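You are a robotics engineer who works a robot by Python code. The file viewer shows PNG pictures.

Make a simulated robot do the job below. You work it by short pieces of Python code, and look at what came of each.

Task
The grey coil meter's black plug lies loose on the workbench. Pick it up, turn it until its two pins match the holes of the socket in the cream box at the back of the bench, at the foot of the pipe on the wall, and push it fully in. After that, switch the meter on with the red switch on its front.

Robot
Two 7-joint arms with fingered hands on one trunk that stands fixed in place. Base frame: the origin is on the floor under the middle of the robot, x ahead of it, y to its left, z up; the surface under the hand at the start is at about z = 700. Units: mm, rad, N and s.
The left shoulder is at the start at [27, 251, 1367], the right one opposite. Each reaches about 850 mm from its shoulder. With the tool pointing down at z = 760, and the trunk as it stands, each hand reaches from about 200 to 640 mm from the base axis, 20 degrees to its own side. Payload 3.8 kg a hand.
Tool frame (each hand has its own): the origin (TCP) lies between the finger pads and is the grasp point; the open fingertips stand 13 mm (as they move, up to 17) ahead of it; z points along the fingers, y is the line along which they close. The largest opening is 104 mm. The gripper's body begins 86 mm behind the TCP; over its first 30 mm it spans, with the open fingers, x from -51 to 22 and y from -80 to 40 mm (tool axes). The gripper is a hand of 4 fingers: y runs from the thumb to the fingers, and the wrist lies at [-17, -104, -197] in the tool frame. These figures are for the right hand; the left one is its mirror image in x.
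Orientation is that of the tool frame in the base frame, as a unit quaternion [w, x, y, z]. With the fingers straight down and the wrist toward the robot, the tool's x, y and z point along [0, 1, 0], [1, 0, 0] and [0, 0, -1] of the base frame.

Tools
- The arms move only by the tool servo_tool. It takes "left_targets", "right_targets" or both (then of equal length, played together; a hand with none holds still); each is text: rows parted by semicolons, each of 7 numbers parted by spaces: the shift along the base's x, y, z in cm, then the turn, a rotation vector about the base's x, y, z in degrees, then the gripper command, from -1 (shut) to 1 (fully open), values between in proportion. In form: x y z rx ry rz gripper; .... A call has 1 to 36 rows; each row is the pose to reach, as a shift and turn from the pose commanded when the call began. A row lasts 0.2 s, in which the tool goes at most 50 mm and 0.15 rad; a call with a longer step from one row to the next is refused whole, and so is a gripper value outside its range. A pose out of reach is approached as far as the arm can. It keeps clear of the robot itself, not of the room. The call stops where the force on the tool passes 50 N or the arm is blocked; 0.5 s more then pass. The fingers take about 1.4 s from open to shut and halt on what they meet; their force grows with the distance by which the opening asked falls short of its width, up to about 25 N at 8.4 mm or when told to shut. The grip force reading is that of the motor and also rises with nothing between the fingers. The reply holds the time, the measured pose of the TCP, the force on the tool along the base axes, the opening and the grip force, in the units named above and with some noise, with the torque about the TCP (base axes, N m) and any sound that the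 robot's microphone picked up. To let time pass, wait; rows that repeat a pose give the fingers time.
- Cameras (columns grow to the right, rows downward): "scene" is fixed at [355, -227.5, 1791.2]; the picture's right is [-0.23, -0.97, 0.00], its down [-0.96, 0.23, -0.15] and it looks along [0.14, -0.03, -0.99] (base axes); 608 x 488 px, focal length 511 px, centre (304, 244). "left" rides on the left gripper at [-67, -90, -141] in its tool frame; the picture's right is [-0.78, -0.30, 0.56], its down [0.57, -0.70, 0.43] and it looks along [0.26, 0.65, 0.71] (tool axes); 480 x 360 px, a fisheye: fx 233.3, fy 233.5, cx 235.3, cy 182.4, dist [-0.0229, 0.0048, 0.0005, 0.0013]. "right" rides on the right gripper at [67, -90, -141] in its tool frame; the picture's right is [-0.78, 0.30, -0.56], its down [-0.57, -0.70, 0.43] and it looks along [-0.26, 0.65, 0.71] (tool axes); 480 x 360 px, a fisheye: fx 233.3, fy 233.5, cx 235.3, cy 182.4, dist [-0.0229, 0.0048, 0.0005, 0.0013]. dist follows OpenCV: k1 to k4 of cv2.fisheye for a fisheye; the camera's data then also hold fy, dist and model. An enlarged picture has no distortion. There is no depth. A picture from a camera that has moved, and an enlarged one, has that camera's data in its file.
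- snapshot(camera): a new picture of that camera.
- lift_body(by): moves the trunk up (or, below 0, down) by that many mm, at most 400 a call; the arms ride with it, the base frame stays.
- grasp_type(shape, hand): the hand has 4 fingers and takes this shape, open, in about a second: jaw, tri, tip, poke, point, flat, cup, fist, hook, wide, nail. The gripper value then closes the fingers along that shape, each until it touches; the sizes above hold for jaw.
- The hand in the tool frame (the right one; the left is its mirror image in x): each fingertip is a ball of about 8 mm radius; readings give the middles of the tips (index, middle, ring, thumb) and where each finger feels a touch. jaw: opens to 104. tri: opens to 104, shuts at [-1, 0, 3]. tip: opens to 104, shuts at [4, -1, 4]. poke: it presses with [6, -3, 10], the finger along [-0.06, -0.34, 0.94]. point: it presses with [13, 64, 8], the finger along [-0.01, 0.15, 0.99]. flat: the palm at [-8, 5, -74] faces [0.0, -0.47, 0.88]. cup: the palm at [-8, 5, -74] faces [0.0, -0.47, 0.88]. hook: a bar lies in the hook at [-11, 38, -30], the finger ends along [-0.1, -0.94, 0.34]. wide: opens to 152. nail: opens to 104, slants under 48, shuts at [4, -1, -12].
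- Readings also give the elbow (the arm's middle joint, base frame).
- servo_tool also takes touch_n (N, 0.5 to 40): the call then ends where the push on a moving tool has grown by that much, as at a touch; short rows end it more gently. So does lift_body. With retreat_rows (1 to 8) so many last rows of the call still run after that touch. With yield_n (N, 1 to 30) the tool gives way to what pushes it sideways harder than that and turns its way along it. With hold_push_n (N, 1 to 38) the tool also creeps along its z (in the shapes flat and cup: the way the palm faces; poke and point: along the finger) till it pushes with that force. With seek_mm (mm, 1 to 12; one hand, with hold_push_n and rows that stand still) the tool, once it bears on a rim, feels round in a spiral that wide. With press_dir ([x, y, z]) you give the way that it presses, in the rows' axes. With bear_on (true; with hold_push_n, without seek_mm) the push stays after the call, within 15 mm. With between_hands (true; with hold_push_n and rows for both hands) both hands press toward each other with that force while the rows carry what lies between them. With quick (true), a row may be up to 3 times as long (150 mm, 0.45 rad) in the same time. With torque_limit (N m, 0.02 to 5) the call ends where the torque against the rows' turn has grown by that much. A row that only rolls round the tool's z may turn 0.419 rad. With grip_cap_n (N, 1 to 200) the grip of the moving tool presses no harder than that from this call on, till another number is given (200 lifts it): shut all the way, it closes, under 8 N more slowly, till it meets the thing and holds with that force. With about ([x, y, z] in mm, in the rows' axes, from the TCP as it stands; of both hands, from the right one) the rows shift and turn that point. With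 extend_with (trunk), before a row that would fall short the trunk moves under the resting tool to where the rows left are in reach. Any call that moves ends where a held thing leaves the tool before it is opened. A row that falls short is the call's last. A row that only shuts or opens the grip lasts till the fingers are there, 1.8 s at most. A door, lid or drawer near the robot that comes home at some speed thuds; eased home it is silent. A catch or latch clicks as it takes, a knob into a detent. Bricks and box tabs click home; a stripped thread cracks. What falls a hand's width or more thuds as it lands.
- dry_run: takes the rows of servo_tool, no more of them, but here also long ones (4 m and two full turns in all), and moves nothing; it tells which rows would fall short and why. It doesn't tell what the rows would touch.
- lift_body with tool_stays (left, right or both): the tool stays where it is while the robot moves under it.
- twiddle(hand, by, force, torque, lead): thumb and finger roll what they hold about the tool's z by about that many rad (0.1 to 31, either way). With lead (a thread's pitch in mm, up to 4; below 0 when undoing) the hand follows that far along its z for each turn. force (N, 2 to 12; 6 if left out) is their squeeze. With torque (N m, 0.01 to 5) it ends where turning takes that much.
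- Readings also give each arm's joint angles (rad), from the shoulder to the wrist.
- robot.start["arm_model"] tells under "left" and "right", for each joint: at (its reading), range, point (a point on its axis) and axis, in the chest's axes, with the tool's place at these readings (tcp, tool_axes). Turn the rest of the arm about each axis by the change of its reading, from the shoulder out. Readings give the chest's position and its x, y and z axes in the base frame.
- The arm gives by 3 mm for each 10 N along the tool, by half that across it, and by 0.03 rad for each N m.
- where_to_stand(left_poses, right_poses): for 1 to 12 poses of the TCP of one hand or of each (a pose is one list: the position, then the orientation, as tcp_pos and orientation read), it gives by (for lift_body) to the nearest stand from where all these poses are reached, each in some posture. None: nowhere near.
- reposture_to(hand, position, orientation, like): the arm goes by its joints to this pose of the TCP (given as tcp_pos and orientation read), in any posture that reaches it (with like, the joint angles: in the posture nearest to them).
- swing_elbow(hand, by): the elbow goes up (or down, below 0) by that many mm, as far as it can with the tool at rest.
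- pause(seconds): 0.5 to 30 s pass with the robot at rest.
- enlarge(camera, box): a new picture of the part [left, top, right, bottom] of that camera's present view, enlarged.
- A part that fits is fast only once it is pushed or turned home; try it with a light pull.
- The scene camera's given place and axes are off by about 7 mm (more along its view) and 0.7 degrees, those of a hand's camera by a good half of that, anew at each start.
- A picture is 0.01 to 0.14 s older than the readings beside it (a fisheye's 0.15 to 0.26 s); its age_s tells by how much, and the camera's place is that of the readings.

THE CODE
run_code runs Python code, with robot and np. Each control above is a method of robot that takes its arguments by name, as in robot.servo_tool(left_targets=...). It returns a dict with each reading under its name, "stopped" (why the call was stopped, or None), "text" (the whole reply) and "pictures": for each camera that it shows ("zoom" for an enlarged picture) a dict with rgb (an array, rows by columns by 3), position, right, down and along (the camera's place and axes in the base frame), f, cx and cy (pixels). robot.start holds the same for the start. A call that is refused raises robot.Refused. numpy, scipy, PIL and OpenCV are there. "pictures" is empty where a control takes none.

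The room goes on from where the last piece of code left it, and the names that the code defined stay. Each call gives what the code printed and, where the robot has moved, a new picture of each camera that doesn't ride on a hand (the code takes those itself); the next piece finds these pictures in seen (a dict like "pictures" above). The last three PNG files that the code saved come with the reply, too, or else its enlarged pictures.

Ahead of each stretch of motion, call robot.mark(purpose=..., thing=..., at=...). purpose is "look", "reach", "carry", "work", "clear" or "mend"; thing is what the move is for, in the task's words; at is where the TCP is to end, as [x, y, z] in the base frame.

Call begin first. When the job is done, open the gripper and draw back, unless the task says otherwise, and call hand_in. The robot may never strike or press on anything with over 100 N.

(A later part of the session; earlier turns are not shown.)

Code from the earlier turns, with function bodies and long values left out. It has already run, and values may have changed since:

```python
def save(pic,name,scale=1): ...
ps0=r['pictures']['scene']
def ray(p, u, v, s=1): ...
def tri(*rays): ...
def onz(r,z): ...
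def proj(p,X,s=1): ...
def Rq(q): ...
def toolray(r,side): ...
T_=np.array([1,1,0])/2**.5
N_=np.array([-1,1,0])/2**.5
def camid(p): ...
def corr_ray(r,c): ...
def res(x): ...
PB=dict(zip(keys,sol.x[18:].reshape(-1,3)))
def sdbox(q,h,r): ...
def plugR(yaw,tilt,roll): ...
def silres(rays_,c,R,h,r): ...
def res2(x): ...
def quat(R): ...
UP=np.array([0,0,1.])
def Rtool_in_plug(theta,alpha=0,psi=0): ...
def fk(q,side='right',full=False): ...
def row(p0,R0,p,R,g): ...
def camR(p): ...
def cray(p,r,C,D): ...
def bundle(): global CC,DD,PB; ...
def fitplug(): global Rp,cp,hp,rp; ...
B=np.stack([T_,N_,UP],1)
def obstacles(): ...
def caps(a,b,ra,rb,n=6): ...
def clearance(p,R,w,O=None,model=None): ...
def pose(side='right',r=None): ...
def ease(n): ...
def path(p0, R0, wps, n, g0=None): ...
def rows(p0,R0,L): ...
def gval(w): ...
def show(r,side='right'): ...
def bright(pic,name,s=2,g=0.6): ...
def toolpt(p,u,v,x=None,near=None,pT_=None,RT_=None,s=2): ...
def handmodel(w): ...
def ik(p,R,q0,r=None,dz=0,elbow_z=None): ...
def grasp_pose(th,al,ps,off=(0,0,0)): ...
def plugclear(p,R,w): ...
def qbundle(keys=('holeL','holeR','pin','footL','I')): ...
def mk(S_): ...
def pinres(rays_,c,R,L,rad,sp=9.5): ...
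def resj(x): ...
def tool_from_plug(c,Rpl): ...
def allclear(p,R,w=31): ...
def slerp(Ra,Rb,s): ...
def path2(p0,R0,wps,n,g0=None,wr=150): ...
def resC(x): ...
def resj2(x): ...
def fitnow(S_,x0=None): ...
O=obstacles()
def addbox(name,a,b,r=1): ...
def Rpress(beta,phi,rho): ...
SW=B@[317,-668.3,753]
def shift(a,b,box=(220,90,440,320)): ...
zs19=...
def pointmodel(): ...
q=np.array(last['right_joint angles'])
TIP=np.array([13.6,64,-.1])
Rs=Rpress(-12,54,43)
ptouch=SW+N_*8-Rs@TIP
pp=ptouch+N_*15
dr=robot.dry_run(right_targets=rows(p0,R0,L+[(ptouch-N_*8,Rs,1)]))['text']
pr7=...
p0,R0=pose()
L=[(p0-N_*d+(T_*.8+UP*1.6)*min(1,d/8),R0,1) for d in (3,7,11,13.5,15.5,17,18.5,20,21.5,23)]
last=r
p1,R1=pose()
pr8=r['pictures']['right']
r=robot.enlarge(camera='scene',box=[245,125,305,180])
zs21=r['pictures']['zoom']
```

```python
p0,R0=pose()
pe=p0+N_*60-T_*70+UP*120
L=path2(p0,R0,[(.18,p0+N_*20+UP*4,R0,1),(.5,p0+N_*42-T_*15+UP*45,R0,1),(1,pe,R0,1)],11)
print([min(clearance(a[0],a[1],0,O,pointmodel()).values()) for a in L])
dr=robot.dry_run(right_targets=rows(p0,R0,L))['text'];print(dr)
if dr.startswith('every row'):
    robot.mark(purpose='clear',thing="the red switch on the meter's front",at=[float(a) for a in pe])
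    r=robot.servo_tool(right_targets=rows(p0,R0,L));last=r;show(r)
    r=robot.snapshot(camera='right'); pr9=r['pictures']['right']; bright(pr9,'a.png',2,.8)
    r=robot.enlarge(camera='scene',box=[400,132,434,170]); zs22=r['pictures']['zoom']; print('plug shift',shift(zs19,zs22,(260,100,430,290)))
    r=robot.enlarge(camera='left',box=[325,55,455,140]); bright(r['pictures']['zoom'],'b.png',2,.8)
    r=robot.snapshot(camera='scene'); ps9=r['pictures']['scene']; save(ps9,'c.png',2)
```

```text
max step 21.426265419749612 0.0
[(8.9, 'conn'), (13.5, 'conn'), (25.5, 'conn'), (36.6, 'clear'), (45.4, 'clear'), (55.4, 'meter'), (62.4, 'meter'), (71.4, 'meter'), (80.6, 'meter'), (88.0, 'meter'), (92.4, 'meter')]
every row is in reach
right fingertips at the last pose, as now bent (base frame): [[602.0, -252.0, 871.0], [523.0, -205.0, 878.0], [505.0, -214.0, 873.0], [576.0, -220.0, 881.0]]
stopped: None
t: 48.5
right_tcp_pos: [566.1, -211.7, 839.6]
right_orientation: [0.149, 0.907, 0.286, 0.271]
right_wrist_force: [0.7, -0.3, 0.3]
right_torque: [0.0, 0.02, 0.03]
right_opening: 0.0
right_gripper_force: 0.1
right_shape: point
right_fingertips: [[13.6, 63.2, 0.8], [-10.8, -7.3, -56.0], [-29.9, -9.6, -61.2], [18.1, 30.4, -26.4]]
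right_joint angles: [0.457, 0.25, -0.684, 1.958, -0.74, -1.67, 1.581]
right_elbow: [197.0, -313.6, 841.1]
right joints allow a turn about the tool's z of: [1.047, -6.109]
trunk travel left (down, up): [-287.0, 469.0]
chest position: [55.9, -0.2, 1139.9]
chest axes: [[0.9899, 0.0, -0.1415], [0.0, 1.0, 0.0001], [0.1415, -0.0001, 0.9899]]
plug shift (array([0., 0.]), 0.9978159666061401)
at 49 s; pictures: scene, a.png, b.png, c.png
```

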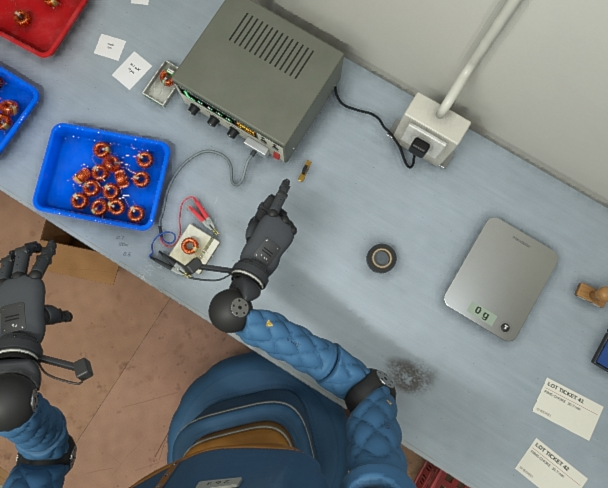

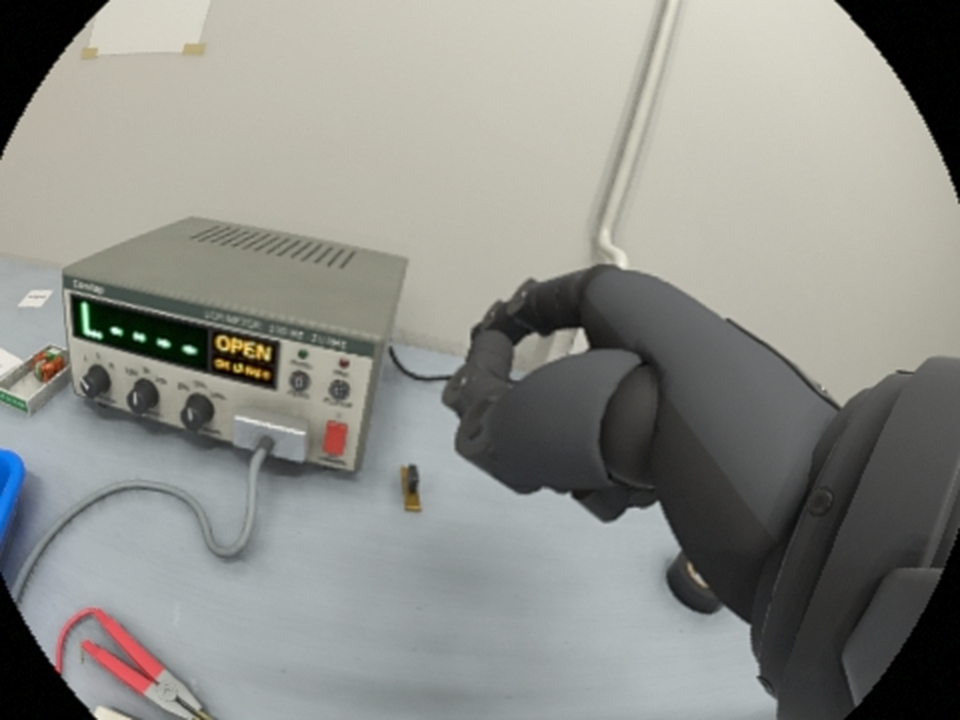

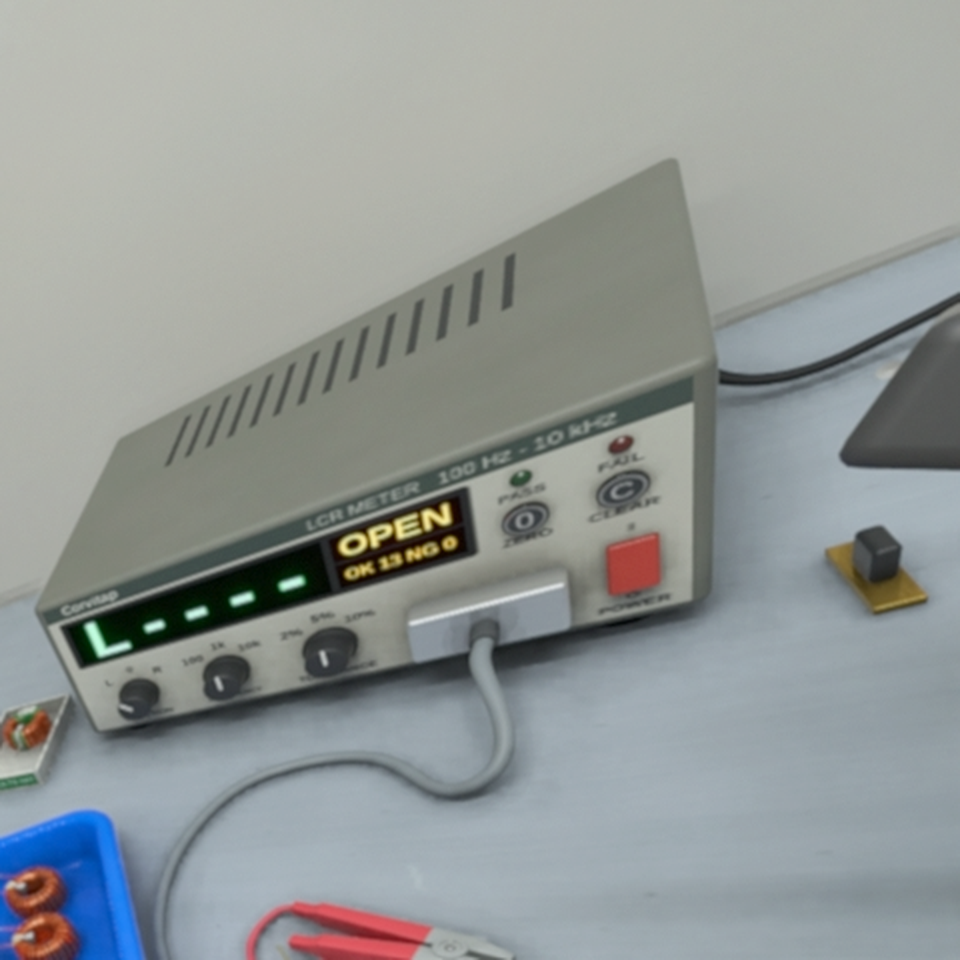

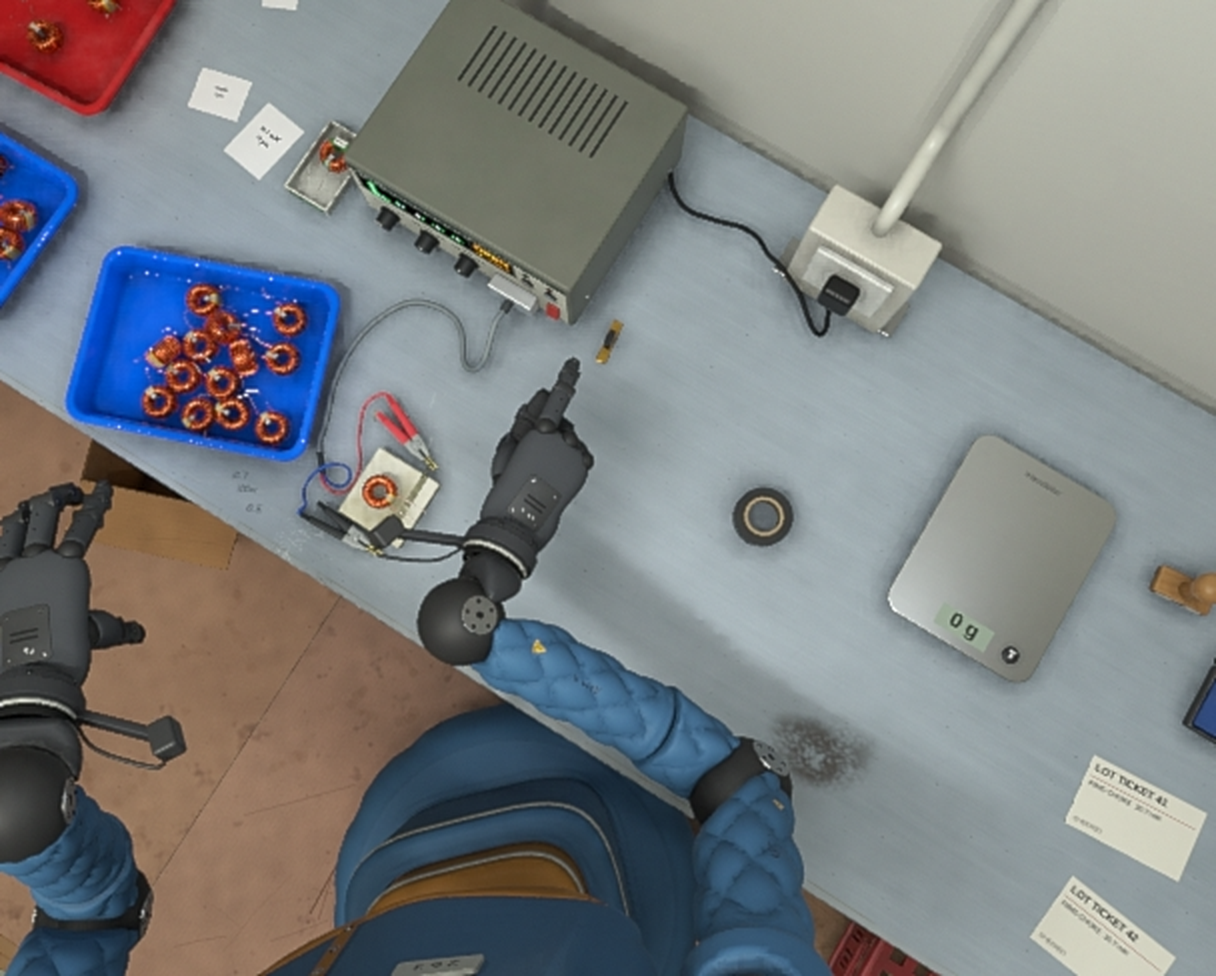

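```python
robot.mark(purpose='clear',thing="the red switch on the meter's front",at=[float(a) for a in pose()[0]])
r=robot.grasp_type(shape='jaw',hand='right');last=r;show(r)
r=robot.enlarge(camera='scene',box=[400,132,434,170]); print('plug shift',shift(zs19,r['pictures']['zoom'],(260,100,430,290)))
r=robot.snapshot(camera='right'); bright(r['pictures']['right'],'a.png',2,.8)
```

```text
stopped: None
t: 49.4
right_tcp_pos: [566.5, -211.5, 839.7]
right_orientation: [0.15, 0.907, 0.286, 0.271]
right_wrist_force: [-0.3, 0.5, -0.9]
right_torque: [-0.01, 0.0, 0.05]
right_opening: 92.1
right_gripper_force: 0.0
right_shape: jaw
right_fingertips: [[12.4, 59.6, 1.0], [-11.2, 50.6, 4.2], [-34.3, 52.4, 2.3], [1.7, -56.0, 2.8]]
right_joint angles: [0.459, 0.248, -0.684, 1.957, -0.74, -1.67, 1.583]
right_elbow: [194.0, -312.9, 841.7]
trunk travel left (down, up): [-287.0, 469.0]
chest position: [55.9, -0.2, 1139.9]
chest axes: [[0.9899, 0.0, -0.1415], [0.0, 1.0, 0.0001], [0.1415, -0.0001, 0.9899]]
plug shift (array([0., 0.]), 0.9978470802307129)
at 50 s; pictures: scene, a.png
```

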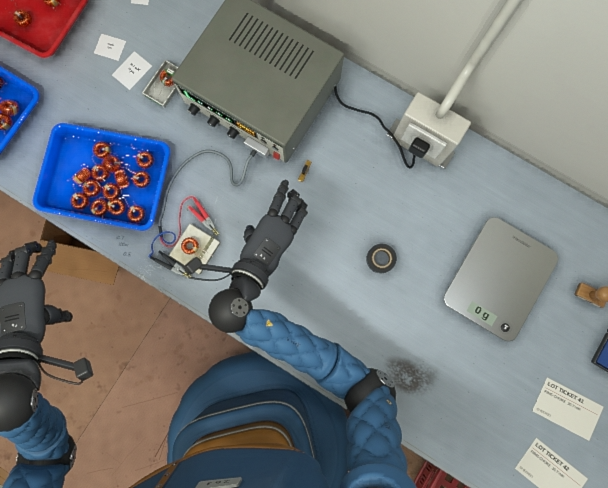

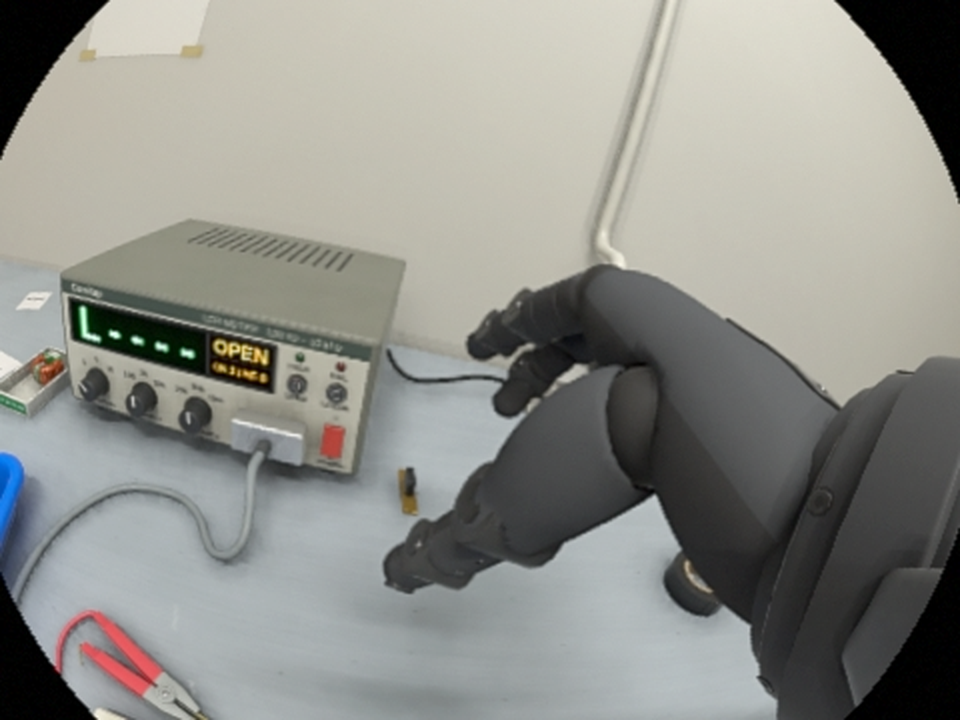

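Request:
hand_in()

```text
Handed in.
```

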